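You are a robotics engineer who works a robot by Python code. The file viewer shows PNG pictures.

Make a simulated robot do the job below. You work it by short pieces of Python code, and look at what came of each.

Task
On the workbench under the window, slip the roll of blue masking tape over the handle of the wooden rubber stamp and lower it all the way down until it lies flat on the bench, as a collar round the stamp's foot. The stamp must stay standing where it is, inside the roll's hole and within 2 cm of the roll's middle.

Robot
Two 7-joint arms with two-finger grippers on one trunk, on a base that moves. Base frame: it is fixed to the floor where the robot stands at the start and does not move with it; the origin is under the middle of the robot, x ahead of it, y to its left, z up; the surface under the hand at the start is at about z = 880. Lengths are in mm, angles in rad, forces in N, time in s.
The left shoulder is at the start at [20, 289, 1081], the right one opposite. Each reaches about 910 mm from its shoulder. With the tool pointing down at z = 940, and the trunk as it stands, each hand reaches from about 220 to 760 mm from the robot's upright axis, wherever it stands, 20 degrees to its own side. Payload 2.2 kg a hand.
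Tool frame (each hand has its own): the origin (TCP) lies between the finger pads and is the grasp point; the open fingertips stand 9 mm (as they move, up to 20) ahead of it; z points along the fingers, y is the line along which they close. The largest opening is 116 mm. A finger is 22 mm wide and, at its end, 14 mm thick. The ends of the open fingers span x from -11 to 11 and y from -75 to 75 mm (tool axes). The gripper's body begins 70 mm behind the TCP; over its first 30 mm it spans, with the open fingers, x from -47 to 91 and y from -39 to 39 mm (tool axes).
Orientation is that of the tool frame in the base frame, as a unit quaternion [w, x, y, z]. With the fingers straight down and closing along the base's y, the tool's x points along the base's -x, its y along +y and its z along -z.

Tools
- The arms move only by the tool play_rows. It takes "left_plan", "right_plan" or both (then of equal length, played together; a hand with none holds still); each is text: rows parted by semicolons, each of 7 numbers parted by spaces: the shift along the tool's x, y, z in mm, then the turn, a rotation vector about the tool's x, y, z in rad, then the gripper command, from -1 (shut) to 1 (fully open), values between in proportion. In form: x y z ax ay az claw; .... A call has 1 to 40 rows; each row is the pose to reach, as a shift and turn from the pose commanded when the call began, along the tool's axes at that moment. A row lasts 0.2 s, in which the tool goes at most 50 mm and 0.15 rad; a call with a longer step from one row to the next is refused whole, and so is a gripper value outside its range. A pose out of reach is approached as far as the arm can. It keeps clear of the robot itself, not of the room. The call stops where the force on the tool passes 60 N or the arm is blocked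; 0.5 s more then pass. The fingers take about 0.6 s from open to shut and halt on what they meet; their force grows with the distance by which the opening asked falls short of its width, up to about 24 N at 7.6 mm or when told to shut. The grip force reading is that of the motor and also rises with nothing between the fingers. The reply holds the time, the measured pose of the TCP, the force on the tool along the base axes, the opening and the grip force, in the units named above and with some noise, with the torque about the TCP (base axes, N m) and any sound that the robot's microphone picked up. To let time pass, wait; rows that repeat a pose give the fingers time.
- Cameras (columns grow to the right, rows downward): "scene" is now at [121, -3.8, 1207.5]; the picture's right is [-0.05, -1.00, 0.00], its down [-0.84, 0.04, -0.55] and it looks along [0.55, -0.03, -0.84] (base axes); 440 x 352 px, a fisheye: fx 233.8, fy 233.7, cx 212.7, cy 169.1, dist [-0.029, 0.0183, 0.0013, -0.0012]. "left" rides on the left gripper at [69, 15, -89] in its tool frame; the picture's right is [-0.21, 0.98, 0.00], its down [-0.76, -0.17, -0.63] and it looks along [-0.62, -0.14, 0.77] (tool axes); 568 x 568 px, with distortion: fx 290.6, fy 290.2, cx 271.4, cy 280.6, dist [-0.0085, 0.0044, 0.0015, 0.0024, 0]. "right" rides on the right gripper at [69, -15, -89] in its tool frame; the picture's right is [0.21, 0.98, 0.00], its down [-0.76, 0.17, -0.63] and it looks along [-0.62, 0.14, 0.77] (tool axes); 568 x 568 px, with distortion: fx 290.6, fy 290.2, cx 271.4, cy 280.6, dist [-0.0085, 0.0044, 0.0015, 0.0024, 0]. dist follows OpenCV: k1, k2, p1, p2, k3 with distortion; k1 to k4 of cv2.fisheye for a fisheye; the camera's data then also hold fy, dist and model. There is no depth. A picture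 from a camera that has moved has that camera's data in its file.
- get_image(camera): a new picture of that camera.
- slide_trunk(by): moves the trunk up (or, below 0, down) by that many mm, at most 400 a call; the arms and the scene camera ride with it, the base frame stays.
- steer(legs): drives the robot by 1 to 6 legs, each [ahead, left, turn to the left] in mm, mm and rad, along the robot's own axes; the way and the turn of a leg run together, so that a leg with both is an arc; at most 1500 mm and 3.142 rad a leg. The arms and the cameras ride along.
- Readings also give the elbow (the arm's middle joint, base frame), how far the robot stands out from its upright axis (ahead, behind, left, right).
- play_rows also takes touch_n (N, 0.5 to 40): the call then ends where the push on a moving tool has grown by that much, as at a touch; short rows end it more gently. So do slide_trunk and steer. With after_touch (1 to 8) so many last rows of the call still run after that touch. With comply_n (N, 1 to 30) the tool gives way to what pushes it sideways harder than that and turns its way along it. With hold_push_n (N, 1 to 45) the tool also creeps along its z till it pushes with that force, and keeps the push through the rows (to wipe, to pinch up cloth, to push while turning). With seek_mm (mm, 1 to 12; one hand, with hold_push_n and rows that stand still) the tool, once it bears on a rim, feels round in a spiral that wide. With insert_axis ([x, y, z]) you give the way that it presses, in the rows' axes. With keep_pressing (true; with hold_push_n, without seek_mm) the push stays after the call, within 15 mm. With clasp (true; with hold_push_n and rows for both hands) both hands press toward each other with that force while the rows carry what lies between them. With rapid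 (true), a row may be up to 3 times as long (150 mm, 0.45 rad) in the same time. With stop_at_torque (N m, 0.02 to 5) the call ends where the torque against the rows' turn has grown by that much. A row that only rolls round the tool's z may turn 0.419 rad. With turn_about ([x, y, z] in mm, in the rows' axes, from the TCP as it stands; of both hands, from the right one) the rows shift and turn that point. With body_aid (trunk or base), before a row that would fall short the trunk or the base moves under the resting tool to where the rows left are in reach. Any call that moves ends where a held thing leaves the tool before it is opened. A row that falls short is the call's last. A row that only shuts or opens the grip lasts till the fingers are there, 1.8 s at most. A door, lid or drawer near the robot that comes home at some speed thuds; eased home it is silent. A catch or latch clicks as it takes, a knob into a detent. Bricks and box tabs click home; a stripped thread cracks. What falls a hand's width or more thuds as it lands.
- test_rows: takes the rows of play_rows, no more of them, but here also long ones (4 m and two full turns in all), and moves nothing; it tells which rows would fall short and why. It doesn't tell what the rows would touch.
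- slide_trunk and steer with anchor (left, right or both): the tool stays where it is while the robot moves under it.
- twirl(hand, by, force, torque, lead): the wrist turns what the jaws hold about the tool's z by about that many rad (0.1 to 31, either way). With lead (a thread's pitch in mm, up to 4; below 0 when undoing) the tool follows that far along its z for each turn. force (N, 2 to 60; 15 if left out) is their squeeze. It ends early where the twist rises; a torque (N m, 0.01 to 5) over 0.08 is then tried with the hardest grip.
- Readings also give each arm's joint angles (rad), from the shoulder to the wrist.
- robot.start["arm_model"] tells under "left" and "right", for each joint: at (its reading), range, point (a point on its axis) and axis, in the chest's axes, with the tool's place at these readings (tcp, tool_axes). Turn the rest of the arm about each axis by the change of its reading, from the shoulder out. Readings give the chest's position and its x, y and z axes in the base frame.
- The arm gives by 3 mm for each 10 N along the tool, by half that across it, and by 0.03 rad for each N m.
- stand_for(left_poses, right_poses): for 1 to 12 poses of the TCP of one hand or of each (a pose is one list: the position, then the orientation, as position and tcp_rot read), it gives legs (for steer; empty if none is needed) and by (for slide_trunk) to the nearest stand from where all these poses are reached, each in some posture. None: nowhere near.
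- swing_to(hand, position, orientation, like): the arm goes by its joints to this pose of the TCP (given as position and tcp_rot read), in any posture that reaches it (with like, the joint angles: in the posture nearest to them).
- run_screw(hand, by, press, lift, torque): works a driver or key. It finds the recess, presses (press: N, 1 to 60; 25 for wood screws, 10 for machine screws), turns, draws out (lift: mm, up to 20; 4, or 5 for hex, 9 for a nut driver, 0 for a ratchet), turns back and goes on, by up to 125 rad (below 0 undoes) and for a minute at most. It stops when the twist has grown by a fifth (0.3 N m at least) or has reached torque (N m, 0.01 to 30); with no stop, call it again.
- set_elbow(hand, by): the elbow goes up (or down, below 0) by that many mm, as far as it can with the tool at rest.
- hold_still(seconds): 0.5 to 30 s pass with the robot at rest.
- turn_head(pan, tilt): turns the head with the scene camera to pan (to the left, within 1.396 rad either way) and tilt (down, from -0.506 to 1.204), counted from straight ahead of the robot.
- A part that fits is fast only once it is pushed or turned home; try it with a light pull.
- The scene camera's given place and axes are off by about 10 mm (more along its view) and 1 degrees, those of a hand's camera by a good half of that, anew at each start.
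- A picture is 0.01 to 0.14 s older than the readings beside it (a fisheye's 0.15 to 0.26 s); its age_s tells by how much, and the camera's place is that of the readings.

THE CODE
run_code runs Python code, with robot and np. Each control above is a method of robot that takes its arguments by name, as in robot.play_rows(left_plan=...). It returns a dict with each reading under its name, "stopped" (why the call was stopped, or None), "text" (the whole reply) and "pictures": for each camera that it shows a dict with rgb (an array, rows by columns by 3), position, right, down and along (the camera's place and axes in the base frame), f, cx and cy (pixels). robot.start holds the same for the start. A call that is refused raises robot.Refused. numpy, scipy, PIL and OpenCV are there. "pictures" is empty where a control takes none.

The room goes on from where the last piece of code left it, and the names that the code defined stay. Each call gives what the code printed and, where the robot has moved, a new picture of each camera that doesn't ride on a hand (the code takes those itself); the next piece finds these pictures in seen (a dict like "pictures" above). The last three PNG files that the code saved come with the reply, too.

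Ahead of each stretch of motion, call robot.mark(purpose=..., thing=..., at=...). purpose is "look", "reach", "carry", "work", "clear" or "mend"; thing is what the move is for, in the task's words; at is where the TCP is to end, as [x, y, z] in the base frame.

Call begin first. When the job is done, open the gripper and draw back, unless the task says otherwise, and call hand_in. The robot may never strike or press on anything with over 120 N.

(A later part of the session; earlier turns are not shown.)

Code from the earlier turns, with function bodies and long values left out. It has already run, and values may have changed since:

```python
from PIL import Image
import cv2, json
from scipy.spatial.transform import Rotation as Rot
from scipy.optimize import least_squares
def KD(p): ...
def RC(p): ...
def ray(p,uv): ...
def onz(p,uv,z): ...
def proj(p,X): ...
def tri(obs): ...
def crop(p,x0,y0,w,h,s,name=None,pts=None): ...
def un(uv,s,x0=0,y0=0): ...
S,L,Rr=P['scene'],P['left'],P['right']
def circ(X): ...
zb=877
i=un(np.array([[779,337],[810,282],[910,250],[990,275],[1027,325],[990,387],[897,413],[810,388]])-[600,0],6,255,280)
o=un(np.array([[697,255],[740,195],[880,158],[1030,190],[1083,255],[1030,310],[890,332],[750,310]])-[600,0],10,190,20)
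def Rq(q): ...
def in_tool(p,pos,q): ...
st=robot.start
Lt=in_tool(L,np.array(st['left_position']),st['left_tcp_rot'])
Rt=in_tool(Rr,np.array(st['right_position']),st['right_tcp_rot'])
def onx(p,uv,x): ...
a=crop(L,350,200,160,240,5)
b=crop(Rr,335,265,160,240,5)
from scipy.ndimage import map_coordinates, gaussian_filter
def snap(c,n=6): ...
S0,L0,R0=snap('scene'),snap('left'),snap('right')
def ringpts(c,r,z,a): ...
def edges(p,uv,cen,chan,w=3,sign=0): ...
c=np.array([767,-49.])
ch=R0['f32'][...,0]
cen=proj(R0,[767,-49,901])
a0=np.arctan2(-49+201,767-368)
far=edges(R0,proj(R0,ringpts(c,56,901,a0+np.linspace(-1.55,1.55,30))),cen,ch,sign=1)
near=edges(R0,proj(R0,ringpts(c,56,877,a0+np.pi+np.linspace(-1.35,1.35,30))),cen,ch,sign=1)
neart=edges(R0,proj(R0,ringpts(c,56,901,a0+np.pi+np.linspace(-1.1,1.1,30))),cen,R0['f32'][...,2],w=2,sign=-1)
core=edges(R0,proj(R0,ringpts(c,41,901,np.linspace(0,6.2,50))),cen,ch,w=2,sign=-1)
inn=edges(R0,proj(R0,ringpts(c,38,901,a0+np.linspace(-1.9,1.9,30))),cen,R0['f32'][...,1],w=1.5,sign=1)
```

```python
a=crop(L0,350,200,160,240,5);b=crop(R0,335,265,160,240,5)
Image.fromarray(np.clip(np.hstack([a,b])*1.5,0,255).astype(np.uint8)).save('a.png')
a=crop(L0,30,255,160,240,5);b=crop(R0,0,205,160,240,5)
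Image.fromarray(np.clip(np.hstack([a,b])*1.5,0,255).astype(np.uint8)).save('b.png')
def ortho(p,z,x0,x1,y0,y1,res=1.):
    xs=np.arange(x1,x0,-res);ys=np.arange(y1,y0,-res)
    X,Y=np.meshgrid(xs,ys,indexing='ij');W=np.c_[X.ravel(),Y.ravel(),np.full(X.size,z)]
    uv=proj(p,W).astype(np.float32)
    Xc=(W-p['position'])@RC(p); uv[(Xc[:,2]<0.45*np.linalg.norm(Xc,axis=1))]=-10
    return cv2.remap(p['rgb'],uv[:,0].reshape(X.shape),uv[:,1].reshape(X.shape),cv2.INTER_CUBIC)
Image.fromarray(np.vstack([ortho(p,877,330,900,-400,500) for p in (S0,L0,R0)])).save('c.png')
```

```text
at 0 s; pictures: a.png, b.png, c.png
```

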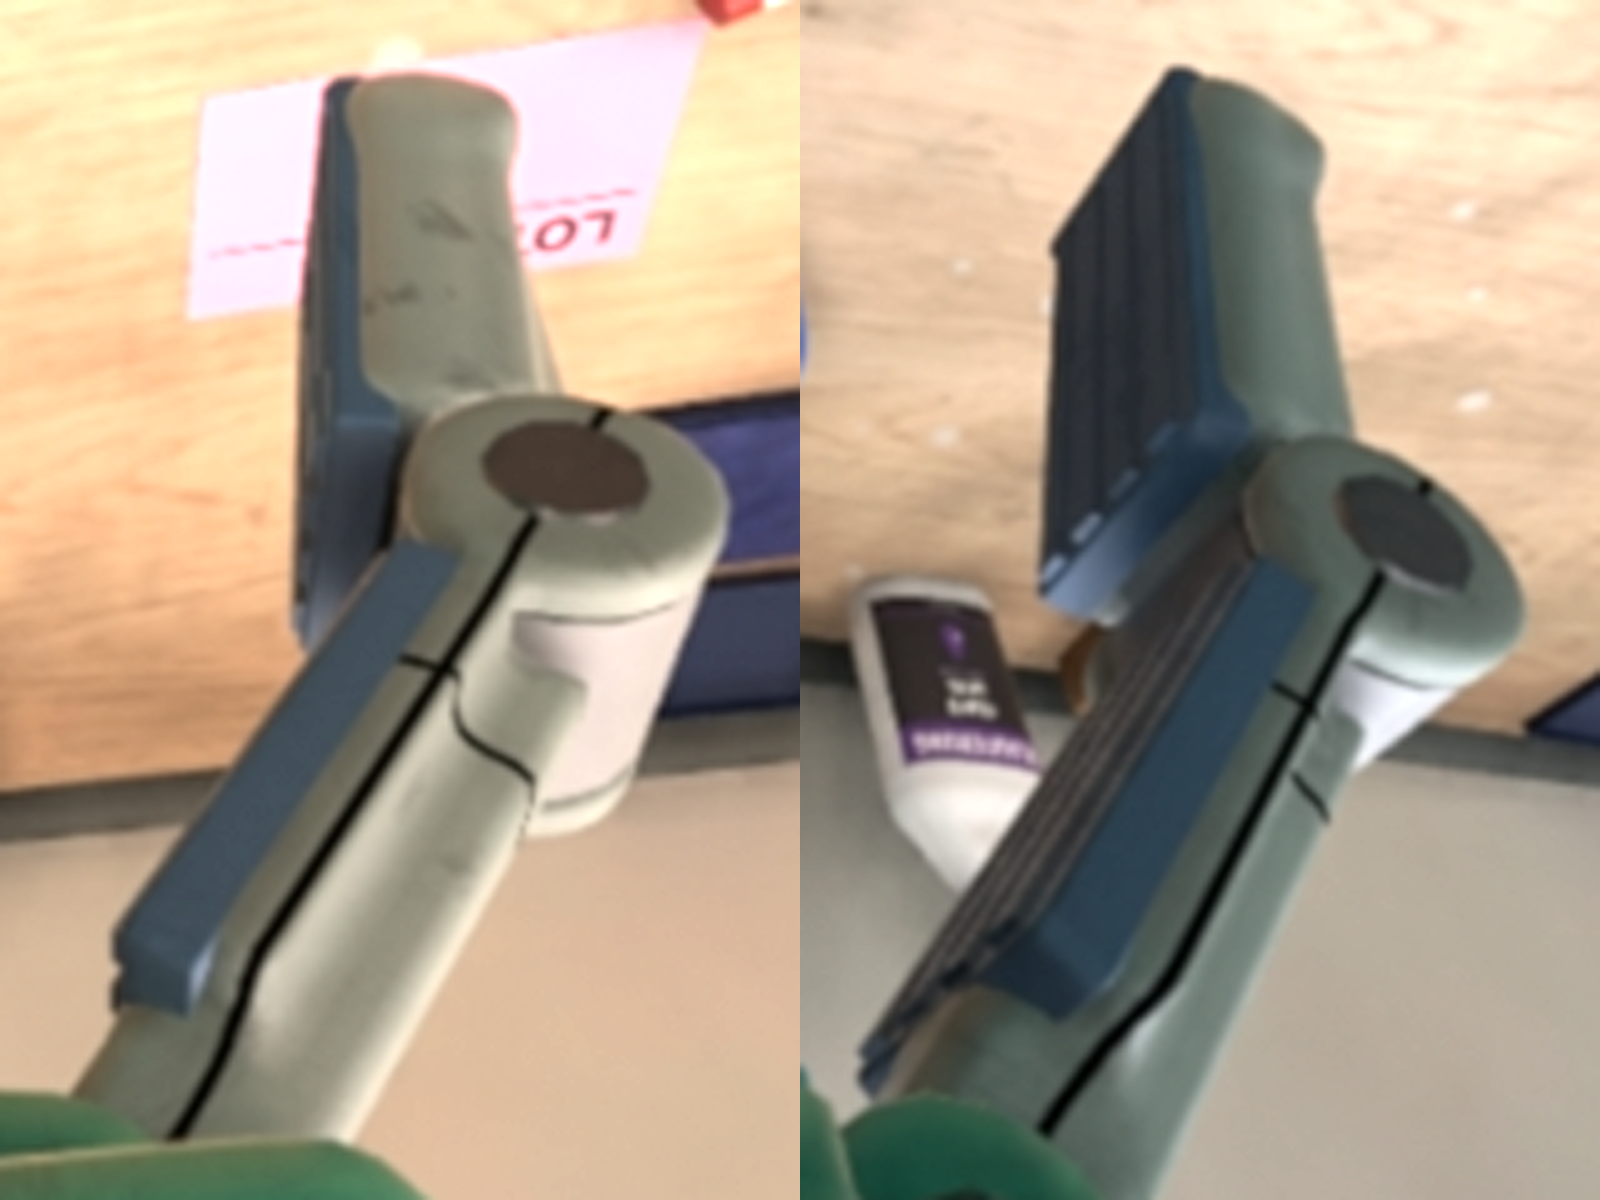

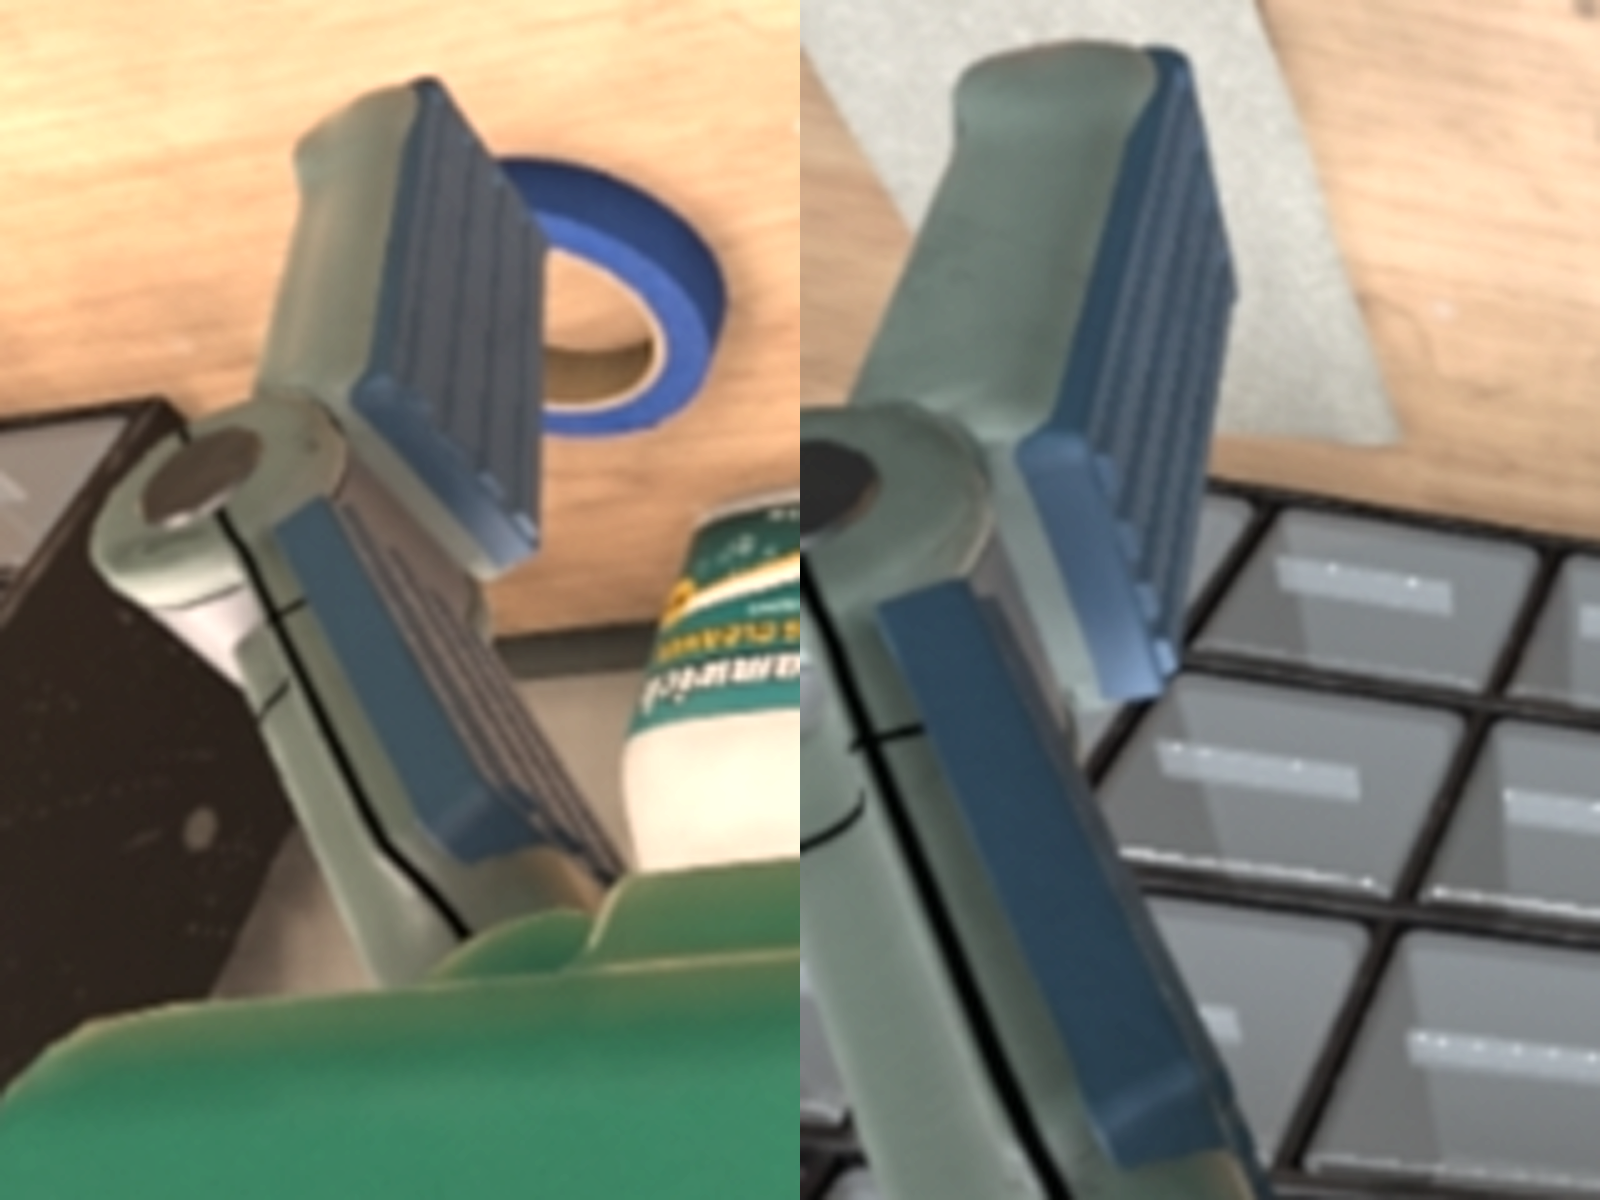

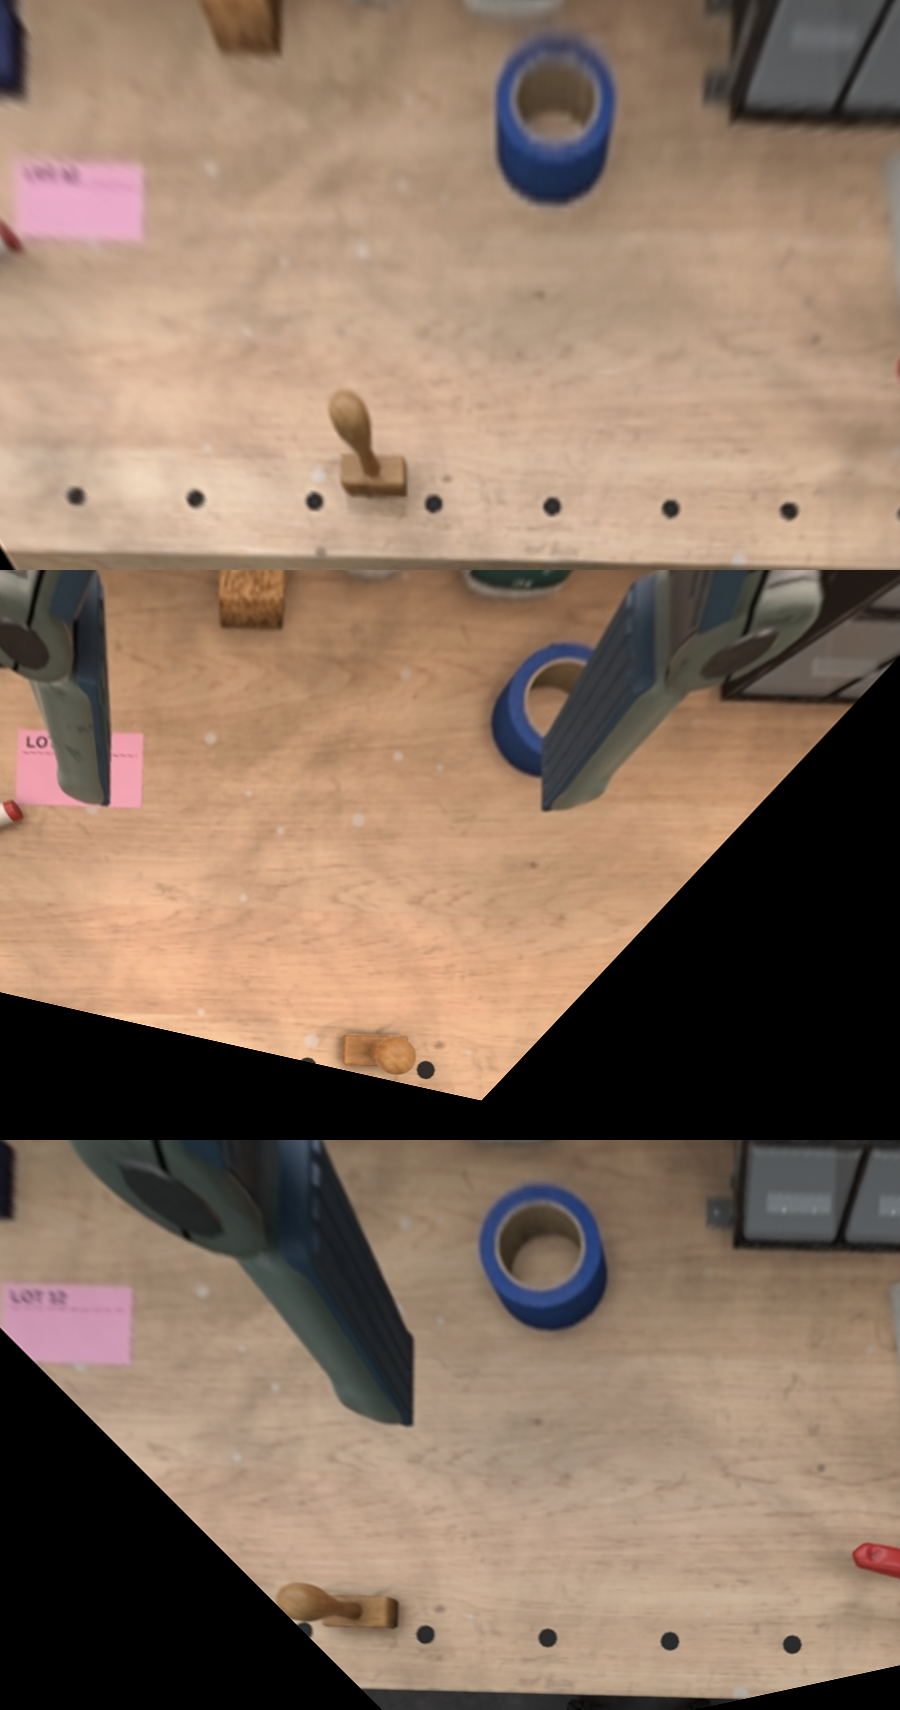

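```python
def hp(im):
    g=np.log(im.astype(np.float32).mean(2)+5);return gaussian_filter(g,1.2)-gaussian_filter(g,7)
def benchmask(im):
    f=im.astype(float);m=(f[...,0]>105)&(f[...,0]>f[...,1]+5)&(f[...,2]>0.5*f[...,0])
    return m
def match(pa,pb,z,box=(350,900,-400,500),w=24,sr=22,step=30,thr=.6,excl=[]):
    A,B=ortho(pa,z,*box),ortho(pb,z,*box);ma,mb=benchmask(A),benchmask(B);a,b=hp(A),hp(B);out=[]
    for i in range(w+sr,a.shape[0]-w-sr,step):
        for j in range(w+sr,a.shape[1]-w-sr,step):
            x,y=box[1]-i,box[3]-j
            if any(np.hypot(x-e[0],y-e[1])<e[2] for e in excl): continue
            if ma[i-w-6:i+w+7,j-w-6:j+w+7].mean()<.995 or mb[i-w-10:i+w+11,j-w-10:j+w+11].mean()<.995: continue
            c=cv2.matchTemplate(b[i-w-sr:i+w+sr+1,j-w-sr:j+w+sr+1],a[i-w:i+w+1,j-w:j+w+1],cv2.TM_CCOEFF_NORMED)
            u,v=np.unravel_index(c.argmax(),c.shape)
            if c[u,v]<thr or min(u,v)==0 or max(u,v)==2*sr: continue
            du=.5*(c[u-1,v]-c[u+1,v])/(c[u-1,v]-2*c[u,v]+c[u+1,v]);dv=.5*(c[u,v-1]-c[u,v+1])/(c[u,v-1]-2*c[u,v]+c[u,v+1])
            out.append(np.r_[proj(pa,[x,y,z]),proj(pb,[x-(u+du-sr),y-(v+dv-sr),z])])
    return np.array(out)
ex=[(440,145,95)]
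mLR=match(L0,R0,877,excl=ex);mSR=match(S0,R0,877,excl=ex);mSL=match(S0,L0,877,excl=ex)
print(len(mLR),len(mSR),len(mSL))
def blob(p,uv,r=9):
    x,y=np.round(uv).astype(int);g=p['f32'][y-r:y+r+1,x-r:x+r+1,0]
    w=np.clip((np.percentile(g,85)-g)/(np.percentile(g,85)-g.min())-.25,0,.5);Y,X=np.mgrid[-r:r+1,-r:r+1]
    return np.array([x+(w*X).sum()/w.sum(),y+(w*Y).sum()/w.sum()])
hS=[blob(S0,un(u,3),7) for u in ([503,433],[695,428],[877,427],[1029,429],[1146,433])]
hR=[blob(R0,un(u,2),r) for u,r in (([971,293],11),([790,239],13),([589,179],14),([363,113],15),([109,38],16))]
hL=blob(L0,un([156,53],2),14)
mSR=np.r_[mSR,np.c_[hS,hR]];mLR=np.r_[mLR,[np.r_[hL,hR[0]]]*3];mSL=np.r_[mSL,[np.r_[hS[0],hL]]*3]
# finger features: L+, R+, L-, R-
FF={'cap':[(567,467),(1403,530),(200,474),None],
'cross':[(442,667),(1309,706),(279,615),(869,740)],
'kink':[(256,958),(1171,984),(382,845),None],
'pp1':[(461,548),(1316,590),(272,530),(877,604)],
'pp2':[(188,1015),(1064,1019),(468,864),(1121,1165)],
'pp3':[(399,659),(1272,686),(306,601),(924,731)],
'line':[(536,514),(1383,574),(219,512),None],
'tip':[(329,82),(1172,68),(434,78),(1184,51)],
'tipfar':[None,(1051,247),(549,247),(1238,290)],
'basefar':[(295,628),(1039,592),(539,543),(1178,672)]}
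orig=[(350,200,0),(335,265,800),(30,255,0),(0,205,800)]
def corr(p,d):
    q=dict(p);R=RC(p);q['position']=p['position']+R@d[:3];R2=R@Rot.from_rotvec(d[3:]/1000).as_matrix()
    q['right'],q['down'],q['along']=R2.T;return q
def nominal(p,s):
    q=dict(p);q['position']=np.array([69,15*s,-89.])
    q['right']=np.array([-.215*s,.9766,0]);q['down']=np.array([-.7571,-.1670*s,-.6315]);q['along']=np.array([-.6169,-.1355*s,.7753]);return q
Ln,Rn=nominal(L0,1),nominal(R0,-1)
names=list(FF)
X0=np.array([[14,68,-22],[14,60,-30],[14,40,-52],[14,60,-25],[14,38,-52],[14,56,-30],[14,64,-25],[11,57,9],[-11,57,9],[-11,57,-20]],float)
def fres(dl,dr,X):
    cl,cr=corr(Ln,dl),corr(Rn,dr);o=[]
    for k,(cam,sg) in enumerate([(cl,1),(cr,1),(cl,-1),(cr,-1)]):
        uv=proj(cam,X*[1,sg,1])
        for n,u in zip(names,uv):
            f=FF[n][k]
            if f: o+=list((u-un(np.array(f)-[orig[k][2],0],5,*orig[k][:2]))/(1.2 if n.startswith(('tip','base')) else .5))
    o+=[(X[7,1]-57.3)/.7,(X[8,1]-57.3)/.7,(X[9,1]-57.3)/.7,(X[7,0]+X[8,0])/.7,(X[7,2]-8.5)/1,(X[8,2]-8.5)/1]
    return np.array(o)
def mres(a,b,m,z): return (proj(a,onz(b,m[:,2:],z))-m[:,:2]).ravel()/.6
def res(v):
    ds,dl,dr,el,er,z=v[:6],v[6:12],v[12:18],v[18:24],v[24:30],v[30];X=v[31:].reshape(-1,3)
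    s,l,r=corr(S0,ds),corr(L0,dl+el),corr(R0,dr+er)
    return np.r_[fres(dl,dr,X),mres(l,r,mLR,z),mres(s,r,mSR,z),mres(s,l,mSL,z),ds/[7,7,12,12,12,12],dl/[4,4,5,7,7,7],dr/[4,4,5,7,7,7],el/[1,1,1,2,2,2],er/[1,1,1,2,2,2],(z-880)/10]
sol=least_squares(res,np.r_[np.zeros(30),877,X0.ravel()],loss='soft_l1',f_scale=1.5)
v=sol.x;print(v[:30].reshape(5,6),v[30],np.sqrt(np.mean(sol.fun**2)))
for n,x in zip(names,v[31:].reshape(-1,3)):print(n,x)
print(np.abs(fres(v[6:12],v[12:18],v[31:].reshape(-1,3))).max())
v0=v.copy()
Sc,Lc,Rc=corr(S0,v[:6]),corr(L0,v[6:12]+v[18:24]),corr(R0,v[12:18]+v[24:30]);zb=v[30]
print('top',circ(onz(Rc,np.r_[far,neart],zb+24)),'inner',circ(onz(Rc,inn,zb+24)),'bottom',circ(onz(Rc,near,zb)))
print('knob',tri([(Sc,un([399,348],3)),(Lc,un([233,72],2)),(Rc,un([1098,384],2))]))
cl=corr(Ln,v[6:12])
print('distal outline',onx(cl,un([[329,82],[420,72],[500,88],[519,130],[511,190],[525,300],[540,390]],5,350,200),10))
print('knuckle',onx(cl,un([[410,500],[470,410],[600,405],[700,450],[727,510],[680,580]],5,350,200),v[31]-1.5))
```

```text
83 182 167
[[-11.3  -7.7   6.4  -5.1   4.6   0.9]
 [  4.6  -1.2   3.2  -7.5   3.6  -5.5]
 [  6.7  -2.9  13.7   1.9   5.7  -4.1]
 [ -0.    0.8  -0.2  -0.5  -0.   -3. ]
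 [  0.1  -0.9   0.1   0.1  -1.6  -0.5]] 872.8922232726359 0.5639076324470037
cap [  9.   56.1 -31.3]
cross [  7.8  46.  -41.5]
kink [  7.6  33.5 -54.5]
pp1 [  8.1  49.5 -35.3]
pp2 [  4.   30.8 -54.6]
pp3 [  8.   44.3 -40.9]
line [  8.8  53.3 -34.1]
tip [ 9.5 58.5  8.5]
tipfar [-9.5 57.9  8. ]
basefar [-12.5  48.2 -22.4]
12.995695548489365
top (array([758.9, -43.9]), np.float64(111.0), np.float64(0.5)) inner (array([758.7, -44. ]), np.float64(74.3), np.float64(0.5)) bottom (array([758.8, -43.9]), np.float64(110.0), np.float64(0.3))
knob (array([426.3, 131.4, 933.4]), [array([-0.1, -0.1]), array([0.2, 0.5]), array([ 0.1, -0.4])])
distal outline [[ 10.   58.6   7.3]
 [ 10.   64.4   6.5]
 [ 10.   67.9   2.7]
 [ 10.   66.7  -2.6]
 [ 10.   63.4  -8.8]
 [ 10.   59.4 -19.2]
 [ 10.   56.8 -26.6]]
knuckle [[  7.5  49.  -30.7]
 [  7.5  54.5 -24.7]
 [  7.5  60.6 -25.8]
 [  7.5  63.3 -30.1]
 [  7.5  62.2 -34.3]
 [  7.5  58.1 -38.1]]
at 0 s; pictures: none, as the robot has not moved
```

```python
def fres(dl,dr,X):
    cl,cr=corr(Ln,dl),corr(Rn,dr);o=[]
    for k,(cam,sg) in enumerate([(cl,1),(cr,1),(cl,-1),(cr,-1)]):
        uv=proj(cam,X*[1,sg,1])
        for n,u in zip(names,uv):
            f=FF[n][k]
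            if f: o+=list((u-un(np.array(f)-[orig[k][2],0],5,*orig[k][:2]))/(1.2 if n.startswith(('tip','base')) else .5))
    o+=[(X[7,1]-59)/3,(X[8,1]-X[7,1])/.5,(X[7,0]+X[8,0])/.7,(X[7,2]-8.5)/2,(X[8,2]-X[7,2])/.7]
    return np.array(o)
sol=least_squares(res,np.r_[np.zeros(30),877,X0.ravel()],loss='soft_l1',f_scale=1.5)
v=sol.x;print(v[:30].reshape(5,6),v[30],np.sqrt(np.mean(sol.fun**2)))
for n,x in zip(names,v[31:].reshape(-1,3)):print(n,x)
print(fres(v[6:12],v[12:18],v[31:].reshape(-1,3)))
v0=v.copy()
Sc,Lc,Rc=corr(S0,v[:6]),corr(L0,v[6:12]+v[18:24]),corr(R0,v[12:18]+v[24:30]);zb=v[30]
print('top',circ(onz(Rc,np.r_[far,neart],zb+24)),'inner',circ(onz(Rc,inn,zb+24)),'bottom',circ(onz(Rc,near,zb)))
print('knob',tri([(Sc,un([399,348],3)),(Lc,un([233,72],2)),(Rc,un([1098,384],2))]))
print('hole pitch',np.linalg.norm(np.diff(onz(Rc,np.array(hR),zb),axis=0),axis=1))
cl=corr(Ln,v[6:12])
print('distal outline',onx(cl,un([[329,82],[420,72],[500,88],[519,130],[511,190],[525,300],[540,390]],5,350,200),10))
print('knuckle',onx(cl,un([[410,500],[470,410],[600,405],[700,450],[727,510],[680,580]],5,350,200),v[31]-1))
```

```text
[[-11.2  -7.3   0.2  -5.    4.6   0.8]
 [  4.2  -0.7  -2.9  -7.7   3.9  -5.5]
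 [  7.3  -2.4   7.8   1.9   5.3  -4.1]
 [  0.    0.8  -0.1  -0.5  -0.2  -3.1]
 [  0.1  -0.9   0.    0.   -1.2  -0.5]] 877.37695044142 0.36335320629432977
cap [ 11.2  57.3 -35.2]
cross [  9.9  47.  -45.6]
kink [  9.8  34.2 -58.9]
pp1 [ 10.3  50.6 -39.3]
pp2 [  6.1  31.5 -59. ]
pp3 [ 10.2  45.3 -45.1]
line [ 11.   54.5 -38.1]
tip [10.2 61.4  7.9]
tipfar [-10.2  61.3   7.9]
basefar [ -9.1  48.1 -27.4]
[-0.1 -0.4  0.1 -0.2  0.4  0.1  0.3  2.5 -0.2 -2.  -0.  -0.2  0.1  0.8
 -0.2 -0.4 -0.3  1.   0.6  0.  -0.5 -0.6 -1.9  1.1  1.2  0.7 -0.2 -1.2
  0.4  0.2 -0.  -0.3  0.1 -0.1  0.2 -0.3  0.  -1.5  0.7  0.5 -0.8  1.3
 -1.3 -3.3  0.4 -1.4  0.2  1.   0.3  0.7 -0.2 -0.5  0.1 -0.   0.3 -0.5
  0.2 -0.7  0.2 -0.1  0.6 -0.9 -0.5  1.6  0.3 -0.4 -0.   0.4 -0.4  0.6
 -0.8  0.7  0.8 -0.1  0.  -0.3  0. ]
top (array([756.1, -43.8]), np.float64(111.1), np.float64(0.5)) inner (array([755.9, -43.9]), np.float64(74.4), np.float64(0.5)) bottom (array([755.9, -43.8]), np.float64(110.2), np.float64(0.3))
knob (array([422.9, 131.6, 938. ]), [array([-0.1, -0.1]), array([0.2, 0.5]), array([ 0.1, -0.4])])
hole pitch [119.4 119.4 119.5 119.8]
distal outline [[ 10.   61.5   7.9]
 [ 10.   67.5   7. ]
 [ 10.   71.3   3. ]
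 [ 10.   70.   -2.6]
 [ 10.   66.5  -9.2]
 [ 10.   62.3 -20.3]
 [ 10.   59.5 -28.1]]
knuckle [[ 10.2  49.8 -35. ]
 [ 10.2  55.4 -29. ]
 [ 10.2  61.6 -30.1]
 [ 10.2  64.3 -34.4]
 [ 10.2  63.2 -38.7]
 [ 10.2  59.  -42.6]]
at 0 s; pictures: none, as the robot has not moved
```

```python
kn=un([[50,165],[75,90],[140,62],[220,80],[280,135],[320,210],[330,270],[300,345],[240,372],[160,358],[85,285]],6,85,0)
K=np.array([422.9,131.6,938]);d=ray(Lc,kn);print('knob r',np.linalg.norm(np.cross(d,K-Lc['position']),axis=1))
d=ray(Sc,un([[147,205],[315,205],[232,120]],10,110,95));print(np.linalg.norm(np.cross(d,K-Sc['position']),axis=1))
cL=un([[187,397],[553,300],[478,45]],6,85,0);cR=un([[153,318],[242,172],[500,250]],6,468,130);cS=un([[135,440],[440,428],[452,316],[160,330]],10,110,95)
print(tri([(Lc,cL[0]),(Rc,cR[0]),(Sc,cS[2])]),tri([(Lc,cL[1]),(Sc,cS[3])]),tri([(Lc,cL[2]),(Rc,cR[2]),(Sc,cS[0])]),tri([(Rc,cR[1]),(Sc,cS[1])]),sep='\n')
# clearance of the inner finger (s along finger from tip, w across, t behind pad face)
s_,w_=np.meshgrid(np.arange(0,95,1.),np.linspace(-11,11,23))
th_=np.interp(s_,[0,30,38,46,55,75,85,95],[14,14,18.6,18.6,17,18,24,28])
for tilt in (0,15,25,30,35,40,45,55):
  for low in (3,7):
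    a=np.radians(tilt)
    h=low+(w_+11)*np.sin(a)+s_*np.cos(a);u=(w_+11)*np.cos(a)-s_*np.sin(a)
    m=h<=24;u0,u1=u[m].min(),u[m].max();face=np.sqrt(37.5**2-((u1-u0)/2)**2);u=u-(u0+u1)/2
    lat=face-th_
    dk=np.sqrt(lat**2+u**2+np.clip(h-62,0,None)**2)-16.3   # swept: knob passes up to h=62
    dk2=np.sqrt(lat**2+u**2+(h-62)**2)-16.3
    print(tilt,low,'span %.1f gap %.1f knob swept %.1f final %.1f foot %.1f'%(u1-u0,55.5-face,dk.min(),dk2.min(),(lat[h<18]-14.3).min()))
```

```text
knob r [15.5 15.3 14.9 15.4 15.6 16.  16.4 16.2 15.8 16.2 16. ]
[15.1 15.2 16. ]
(array([436.9, 101.6, 893. ]), [array([-0.4, -1. ]), array([-1.1,  0. ]), array([-0.4, -0.3])])
(array([438.9, 161.9, 892.2]), [array([-0.3,  0.5]), array([-0.2,  0.2])])
(array([409.9, 162.2, 891.8]), [array([-1.1,  0.7]), array([-0.4,  0.6]), array([-0.5,  0.5])])
(array([407.5,  99.8, 893. ]), [array([0., 0.]), array([0., 0.])])
0 3 span 22.0 gap 19.6 knob swept 1.0 final 2.3 foot 7.6
0 7 span 22.0 gap 19.6 knob swept 1.0 final 2.3 foot 7.6
15 3 span 26.7 gap 20.5 knob swept 0.1 final 1.5 foot 6.7
15 7 span 25.7 gap 20.3 knob swept 0.3 final 1.0 foot 6.9
25 3 span 29.7 gap 21.1 knob swept -0.4 final 1.9 foot 6.1
25 7 span 27.5 gap 20.6 knob swept 0.1 final 1.4 foot 6.6
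30 3 span 31.1 gap 21.4 knob swept -0.4 final 2.8 foot 5.8
30 7 span 28.6 gap 20.8 knob swept 0.5 final 2.4 foot 6.4
35 3 span 32.4 gap 21.7 knob swept -0.1 final 4.0 foot 5.5
35 7 span 29.5 gap 21.0 knob swept 1.1 final 3.7 foot 6.2
40 3 span 34.2 gap 22.1 knob swept 0.2 final 5.3 foot 5.1
40 7 span 31.0 gap 21.4 knob swept 1.6 final 4.9 foot 5.8
45 3 span 36.1 gap 22.6 knob swept 0.5 final 6.7 foot 4.6
45 7 span 32.5 gap 21.7 knob swept 2.2 final 6.1 foot 5.5
55 3 span 42.1 gap 24.5 knob swept -0.3 final 8.5 foot 2.7
55 7 span 35.2 gap 22.4 knob swept 2.7 final 8.1 foot 4.8
at 0 s; pictures: none, as the robot has not moved
```

```python
ez=np.array([0,0,1.])
def ori(psi,th):
    psi,th=np.radians([psi,th]);h=np.array([np.cos(psi),np.sin(psi),0])
    z=np.sin(th)*h-np.cos(th)*ez;x=np.cos(th)*h+np.sin(th)*ez
    return Rot.from_matrix(np.stack([x,np.cross(z,x),z],1)),h
def claw(g): return float(np.clip(-1+2*g/116,-1,1))
cur={'p':np.array(st['right_position']),'R':Rq(st['right_tcp_rot']),'g':1.}
def plan(poses):
    return '; '.join(' '.join('%.4f'%x for x in np.r_[cur['R'].inv().apply(p-cur['p']),(cur['R'].inv()*R).as_rotvec(),g]) for p,R,g in poses)
def ease(n,a=.25):
    t=(np.arange(n)+.5)/n;w=np.minimum(1,np.minimum(t,1-t)/a);return np.cumsum(w)/w.sum()
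def bez(ctrl,R0_,R1_,g0,g1,n):
    from scipy.special import comb
    c=np.array(ctrl,float);k=len(c)-1;T=np.linspace(0,1,400)
    B=sum(comb(k,i)*((1-T)**(k-i)*T**i)[:,None]*c[i] for i in range(k+1))
    s=np.r_[0,np.cumsum(np.linalg.norm(np.diff(B,axis=0),axis=1)+1e-9)];s/=s[-1];rv=(R0_.inv()*R1_).as_rotvec()
    return [(np.array([np.interp(e,s,B[:,j]) for j in range(3)]),R0_*Rot.from_rotvec(rv*e),g0+(g1-g0)*e) for e in ease(n)]
def go(poses,**kw):
    global last
    last=robot.play_rows(right_plan=plan(poses),**kw)
    if last['stopped'] is None: cur.update(p=poses[-1][0],R=poses[-1][1],g=poses[-1][2])
    else: cur.update(p=np.array(last['right_position']),R=Rq(last['right_tcp_rot']))
    print(last['text']);print('err',np.array(last['right_position'])-poses[-1][0],(Rq(last['right_tcp_rot'])*poses[-1][1].inv()).as_rotvec()*1000)
    return last
C=np.array([756,-43.8,zb]);ST=np.array([423.1,131.5,zb])
Rg,hg=ori(72,38)
G=C-44.5*Rg.as_matrix()[:,1]-4.3*hg+26*ez
pre=G+70*ez-15*hg
print(G,pre)
p1=bez([cur['p'],pre+[-50,-30,120],pre],cur['R'],Rg,1,claw(46),19)
print(robot.test_rows(right_plan=plan(p1))['text'])
Rp,hpl=ori(88.5,38)
Gp=ST-48*Rp.as_matrix()[:,1]-4.3*hpl+26*ez
print(robot.test_rows(right_plan=plan(p1+[(G,Rg,0),(G+110*ez,Rg,0),(Gp+110*ez,Rp,0),(Gp,Rp,0)]))['text'])
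```

```text
[712.3 -34.1 903.4] [707.7 -48.4 973.4]
every row is in reach
every row is in reach
at 0 s; pictures: scene
```

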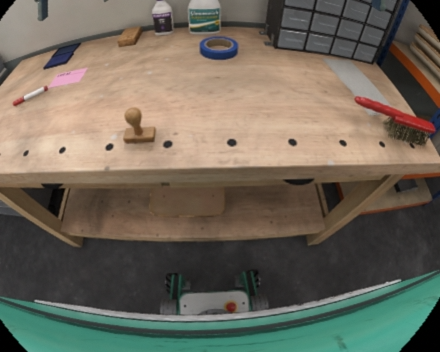

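```python
robot.mark(purpose='reach',thing='roll of blue masking tape',at=[float(x) for x in G])
r1=go(p1)
R1=snap('right',4)
crop(R1,0,0,568,568,2,'a.png');
```

```text
time_s: 4.3
left_position: [521.9, 228.6, 1137.9]
left_tcp_rot: [-0.001, 0.0, 1.0, 0.001]
left_ft_force: [0.7, 0.4, 0.1]
left_ft_torque: [0.01, 0.01, 0.01]
left_finger_gap: 114.4
left_finger_force: 0.1
left_joint angles: [2.756, -0.049, 0.105, 1.445, 0.005, -1.306, 0.115]
left_elbow: [186.6, 265.7, 1406.2]
right_position: [709.6, -46.7, 972.3]
right_tcp_rot: [-0.191, 0.764, 0.557, 0.265]
right_ft_force: [0.3, 0.3, -0.4]
right_ft_torque: [-0.01, -0.02, -0.02]
right_finger_gap: 47.2
right_finger_force: 0.1
right_joint angles: [2.103, -0.152, 0.106, 0.904, 0.7, -0.96, 1.717]
right_elbow: [344.7, -229.0, 1236.5]
right joints allow a turn about the tool's z of: [1.396, -5.236]
trunk travel left (down, up): [-225.0, 265.0]
robot x, y, heading: [-1.3, 5.2, 0.001]
stands out: [752.0, 274.0, 349.0, 353.0]
chest position: [5.5, 1.1, 1080.6]
chest axes: [[1.0, 0.0, -0.005], [0.0, 1.0, -0.0005], [0.005, 0.0005, 1.0]]
head pan, tilt: [-0.049, 0.99]
err [ 1.9  1.7 -1.1] [ 0.9 -3.8  2.1]
at 4 s; pictures: scene, a.png
```

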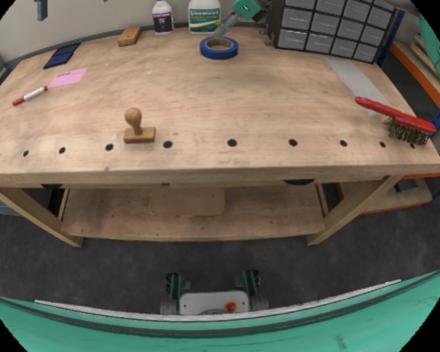

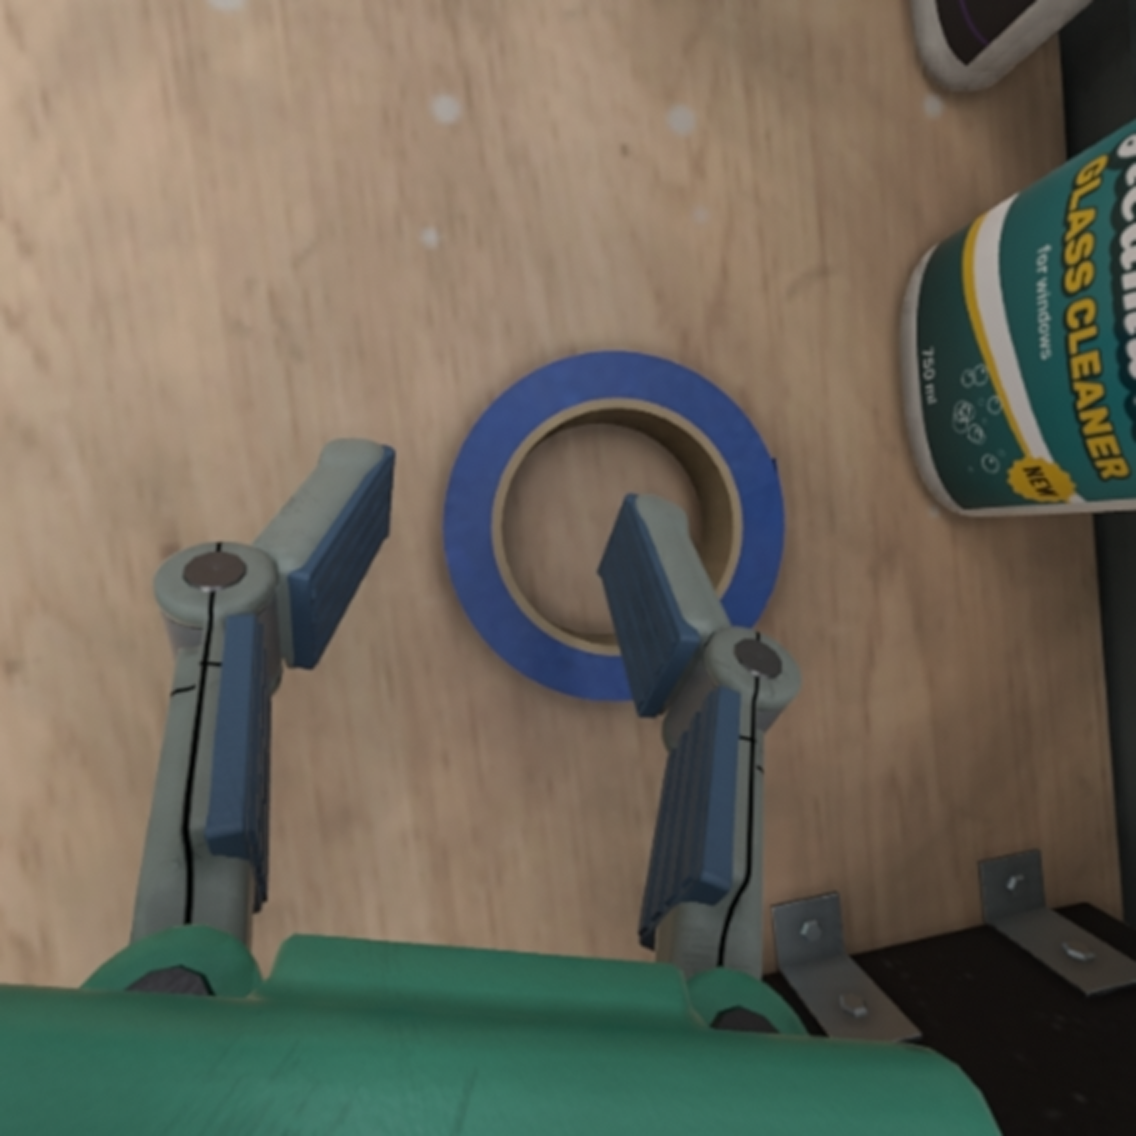

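```python
dr=v0[12:18];R1c=corr(R1,dr);cr=corr(Rn,dr)
def sym(cam,up,um):
    M=np.array([1,-1,1.]);A=np.zeros((3,3));b=np.zeros(3)
    for o,d in ((cam['position'],ray(cam,up)),(cam['position']*M,ray(cam,um)*M)):
        N=np.eye(3)-np.outer(d,d);A+=N;b+=N@o
    X=np.linalg.solve(A,b);return X,proj(cam,X)-up
for n,a,b in [('cap',[758,658],[214,570]),('tip',[628,495],[393,448]),('tipfar',[598,572],[389,536]),('base',[686,640],[306,578]),('basefar',[640,715],[314,667]),('cross',[753,738],[205,663]),('kink',[748,882],[186,830])]:
    print(n,sym(cr,un(a,2),un(b,2)))
print('outline',onx(cr,un([[393,448],[345,438],[326,446],[318,468],[255,542],[155,585],[175,660],[135,935]],2),10), 'cover',onx(cr,un([[85,985],[185,926],[262,985]],2),18))
cen=proj(R1c,C+24*ez)
A=np.linspace(0,2*np.pi,90,endpoint=False)
def notfinger(uv): return uv[~((uv[:,0]>305)&(uv[:,0]<385)&(uv[:,1]>292))]
bl=R1['f32'][...,2]-R1['f32'][...,0]
mo=un([[444,520],[490,405],[615,351],[740,410],[785,520],[760,620],[600,699],[495,650]],2)
c_,d_,_=circ(onz(R1c,mo,zb+24));print(c_,d_)
eo=notfinger(edges(R1c,proj(R1c,ringpts(c_,d_/2,zb+24,A)),cen,R1['f32'][...,0],sign=1))
ec=notfinger(edges(R1c,proj(R1c,ringpts(c_,d_/2*.735,zb+24,A)),cen,R1['f32'][...,0],sign=-1))
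ei=notfinger(edges(R1c,proj(R1c,ringpts(c_,d_/2*.68,zb+24,A)),cen,R1['f32'][...,0],w=2,sign=1))
for e in (eo,ec,ei):print(circ(onz(R1c,e,zb+24)))
crop(R1,200,160,210,210,5,'a.png',np.r_[eo,ec,ei]);
m10=match(R1c,Rc,zb,box=(520,960,-260,220),w=18,sr=12,step=18,thr=.55,excl=[(765,-44,95)]);m1L=match(R1c,Lc,zb,box=(520,960,-260,220),w=18,sr=12,step=18,thr=.55,excl=[(765,-44,95)])
print(len(m10),len(m1L))
for m,q in ((m10,Rc),(m1L,Lc)):
    for z in (zb-3,zb,zb+3):
        d=onz(R1c,m[:,:2],z)-onz(q,m[:,2:],zb);print(round(z,1),np.median(d,0),np.median(np.abs(d-np.median(d,0)),0)*10)
```

```text
cap (array([ 10.9,  38.4, -23.5]), array([ 0. , -0.2]))
tip (array([10.7, 23.1, 16.3]), array([ 0.1, -0.3]))
tipfar (array([-8.4, 22.3, 14.3]), array([-0. ,  0.1]))
base (array([ 11.9,  26.7, -23.2]), array([ 0. , -0.1]))
basefar (array([ -7.2,  26.3, -22.5]), array([ 0. , -0.4]))
cross (array([ 10.6,  33.3, -38. ]), array([-0. ,  0.4]))
kink (array([ 11.3,  26.9, -56.4]), array([0.1, 1.4]))
outline [[ 10.  -23.3  17.8]
 [ 10.  -32.3  18.1]
 [ 10.  -34.7  13.9]
 [ 10.  -33.8   6.3]
 [ 10.  -36.2 -15.6]
 [ 10.  -44.2 -26.8]
 [ 10.  -36.7 -37.7]
 [ 10.  -27.3 -64.5]] cover [[ 18.  -26.  -69.8]
 [ 18.  -21.6 -66.1]
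 [ 18.  -15.4 -69.1]]
[752.8 -43.4] 110.2
(array([752.5, -43.2]), np.float64(110.3), np.float64(1.3))
(array([752.4, -43.3]), np.float64(81.2), np.float64(0.1))
(array([752.4, -43.3]), np.float64(74.8), np.float64(0.2))
47 67
874.4 [-2.7  1.  -3. ] [3.3 3.6 0. ]
877.4 [-3.  -0.1  0. ] [8.4 2.9 0. ]
880.4 [-3.2 -1.6  3. ] [19.1  6.7  0. ]
874.4 [-2.8  1.  -3. ] [1.7 2.1 0. ]
877.4 [-3.  -0.6  0. ] [8.2 2.9 0. ]
880.4 [-3.1 -2.2  3. ] [18.7  5.8  0. ]
at 4 s; pictures: a.png
```

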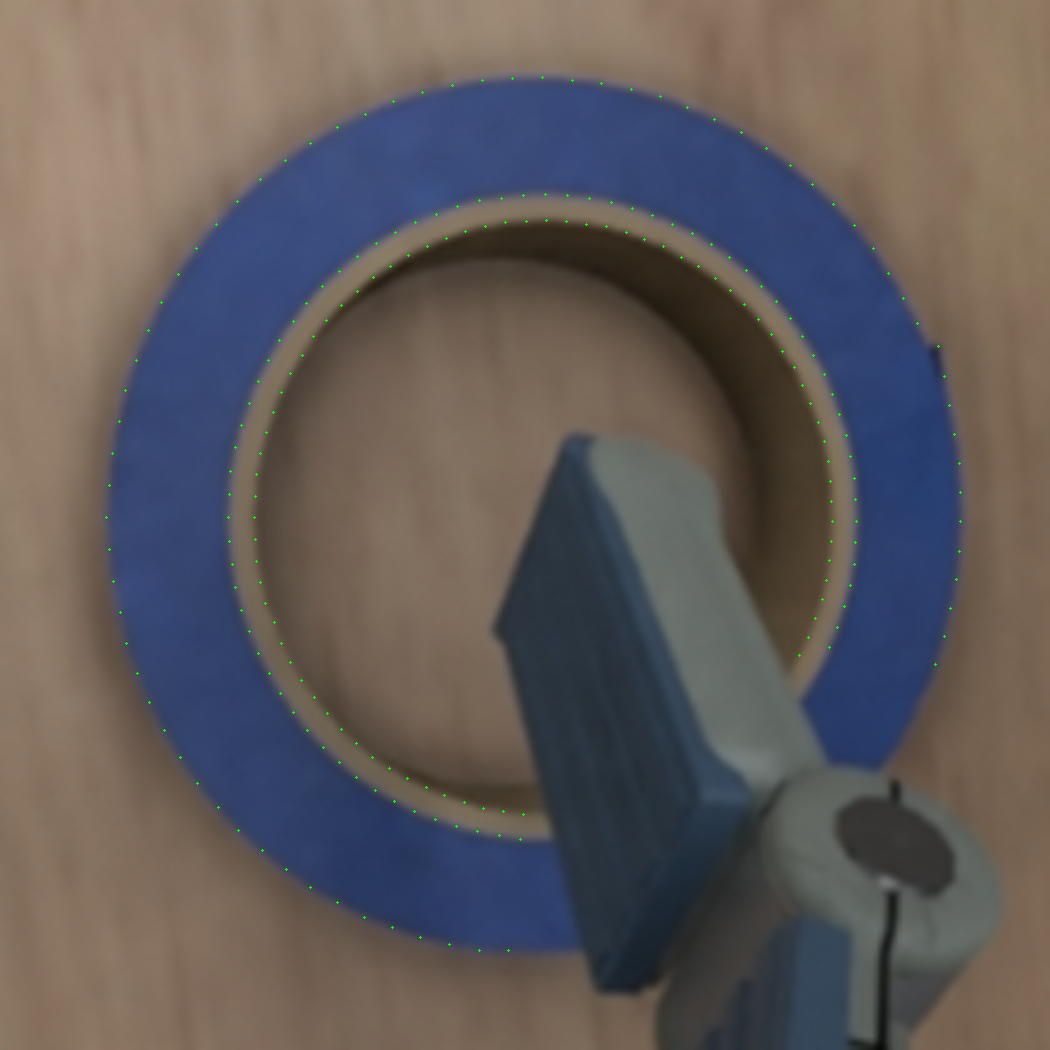

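```python
from scipy.optimize import brentq, fsolve, linprog
from scipy.spatial import cKDTree
def seg(a,b,d=1.5):
    a,b=np.array(a,float),np.array(b,float);return np.linspace(a,b,max(2,int(np.linalg.norm(b-a)/d)+1))
aa=np.radians(np.arange(-90,30,12))
pad2=np.r_[seg((23.2,17),(26.7,-23.2)),seg((24,18),(32.3,18.3))]
back2=np.r_[seg((32.3,18.3),(36.5,15)),seg((36.5,15),(45.5,-21.8)),np.c_[38.4+7.3*np.cos(aa),-23.5+7.3*np.sin(aa)],seg((45,-27),(30,-66))]
BJ=np.array([21.5,-72])
def finger(o,al,sg):
    c,s=np.cos(al),np.sin(al);d=o-BJ;yz=BJ+np.c_[c*d[:,0]-s*d[:,1],s*d[:,0]+c*d[:,1]]
    return np.concatenate([np.c_[np.full(len(yz),x),sg*yz[:,0],yz[:,1]] for x in np.linspace(-10.7,10.7,11)])
RI,RO,H=38,56,24
def sdf(X):
    r=np.hypot(X[:,0],X[:,1]);a=np.abs(r-(RI+RO)/2)-(RO-RI)/2;b=X[:,2]-H
    return np.where((a>0)&(b>0),np.hypot(a,b),np.maximum(a,b))
def ori2(psi,th,ph):
    R,h=ori(psi,th);return R*Rot.from_rotvec([-np.radians(ph),0,0])
def grasp(th,ph,u,low):
    R=ori2(90,th,ph)
    def place(q):
        fi,fo=R.apply(finger(pad2,q[1],1)),R.apply(finger(pad2,q[1],-1))
        t=np.array([q[0],u,0])-R.apply([0,0,16.5])*[1,1,0];t[2]=low-min(fi[:,2].min(),R.apply(finger(np.r_[pad2,back2],q[1],-1))[:,2].min())
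        return fi+t,fo+t,t
    def f(q):
        fi,fo,t=place(q);ri=np.hypot(*fi[:,:2].T);ro=np.hypot(*fo[:,:2].T)
        return [(ri-RI-3*np.clip(fi[:,2]-H,0,None)).max()-.7,(RO-ro-3*np.clip(fo[:,2]-H,0,None)).max()-.7]
    q=least_squares(f,[-46,.15],x_scale=[1,.01]).x;fi,fo,t=place(q)
    return R,t,q[1],fi[(sdf(fi)<0)],fo[(sdf(fo)<0)]
hh=np.array([16,20,30,38,44,50,56,62,68,73,77.5]);rr=np.array([9,8,6.5,8,11,13.7,15.3,15.8,14.6,11,0])
def margin(R,t,al,rise):
    B=R.apply(finger(back2,al,1))+t
    rk=np.max([np.interp(B[:,2]+k,hh,rr,left=0,right=-50) for k in np.linspace(0,rise,7)],0)
    best=(-9,)
    for dx in np.arange(-1,8,1.):
      for dy in np.arange(-2,3,1.):
        m1=(np.hypot(B[:,0]-dx,B[:,1]-dy)-rk).min();m2=RI-np.hypot(14.3+abs(dx),30.1+abs(dy))+.6
        lo=B[:,2]<17;m3=(dx-14.3-B[lo,0]).min() if lo.any() else 20
        if min(m1,m2,m3)>best[0]:best=(min(m1,m2,m3),dx,dy,m1,m2,m3)
    return np.array(best)
def fric(ci,co):
    o=co.mean(0);n=-o*[1,1,0]/np.hypot(*o[:2])
    T=np.linspace(0,1,21)[:,None,None,None];Q=(ci[:,None]*T+ci[None]*(1-T)).reshape(-1,3)-o
    return np.degrees(np.arccos((Q@n/np.linalg.norm(Q,axis=1)).max()))
for th in (0,15,25,38,48):
  for ph in (0,7,13):
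    out=[]
    for u in (-4,-2,0,2,4,6,8):
      for low in (3,7):
        R,t,al,ci,co=grasp(th,ph,u,low)
        if len(ci)==0 or len(co)==0: continue
        fr=fric(ci,co)
        if fr<19: out.append((margin(R,t,al,17),u,low,fr,t,al))
    if out:
        m,u,low,fr,t,al=max(out,key=lambda o:o[0][0]-.03*o[3]);print(th,ph,'u',u,'low',low,'fric %.0f'%fr,m,t,round(al,3))
```

```text
0 0 u 0 low 3 fric 0 [-0.2  7.  -1.  -0.2  0.9 11.7] [-46.2   0.   21.9] 0.159
0 7 u 0 low 3 fric 7 [ 2.5  5.   0.   2.5  2.8 12.9] [-48.2   0.   23.9] 0.159
0 13 u 0 low 7 fric 14 [ 3.9  2.   0.   3.9  4.4 14.4] [-49.9   0.   29.5] 0.157
15 0 u 0 low 7 fric 1 [-0.1  7.   2.  -0.1  0.1 13.6] [-46.3  -4.3  28. ] 0.16
15 7 u 0 low 7 fric 7 [ 2.5  5.   0.   2.5  2.8 14.1] [-48.2  -4.2  30. ] 0.159
15 13 u 2 low 3 fric 16 [ 3.9  3.   0.   4.6  3.9 12.2] [-49.7  -2.2  27.5] 0.155
25 0 u 0 low 3 fric 1 [ 1.1  7.   0.   1.1  1.7 11.4] [-46.4  -7.   24.6] 0.161
25 7 u 0 low 7 fric 7 [ 2.9  4.   0.   2.9  3.4 12.5] [-48.1  -6.9  30.5] 0.157
38 0 u 0 low 7 fric 1 [ 2.8  5.   0.   3.6  2.8 10.8] [-46.5 -10.2  28.4] 0.162
at 4 s; pictures: none, as the robot has not moved
```

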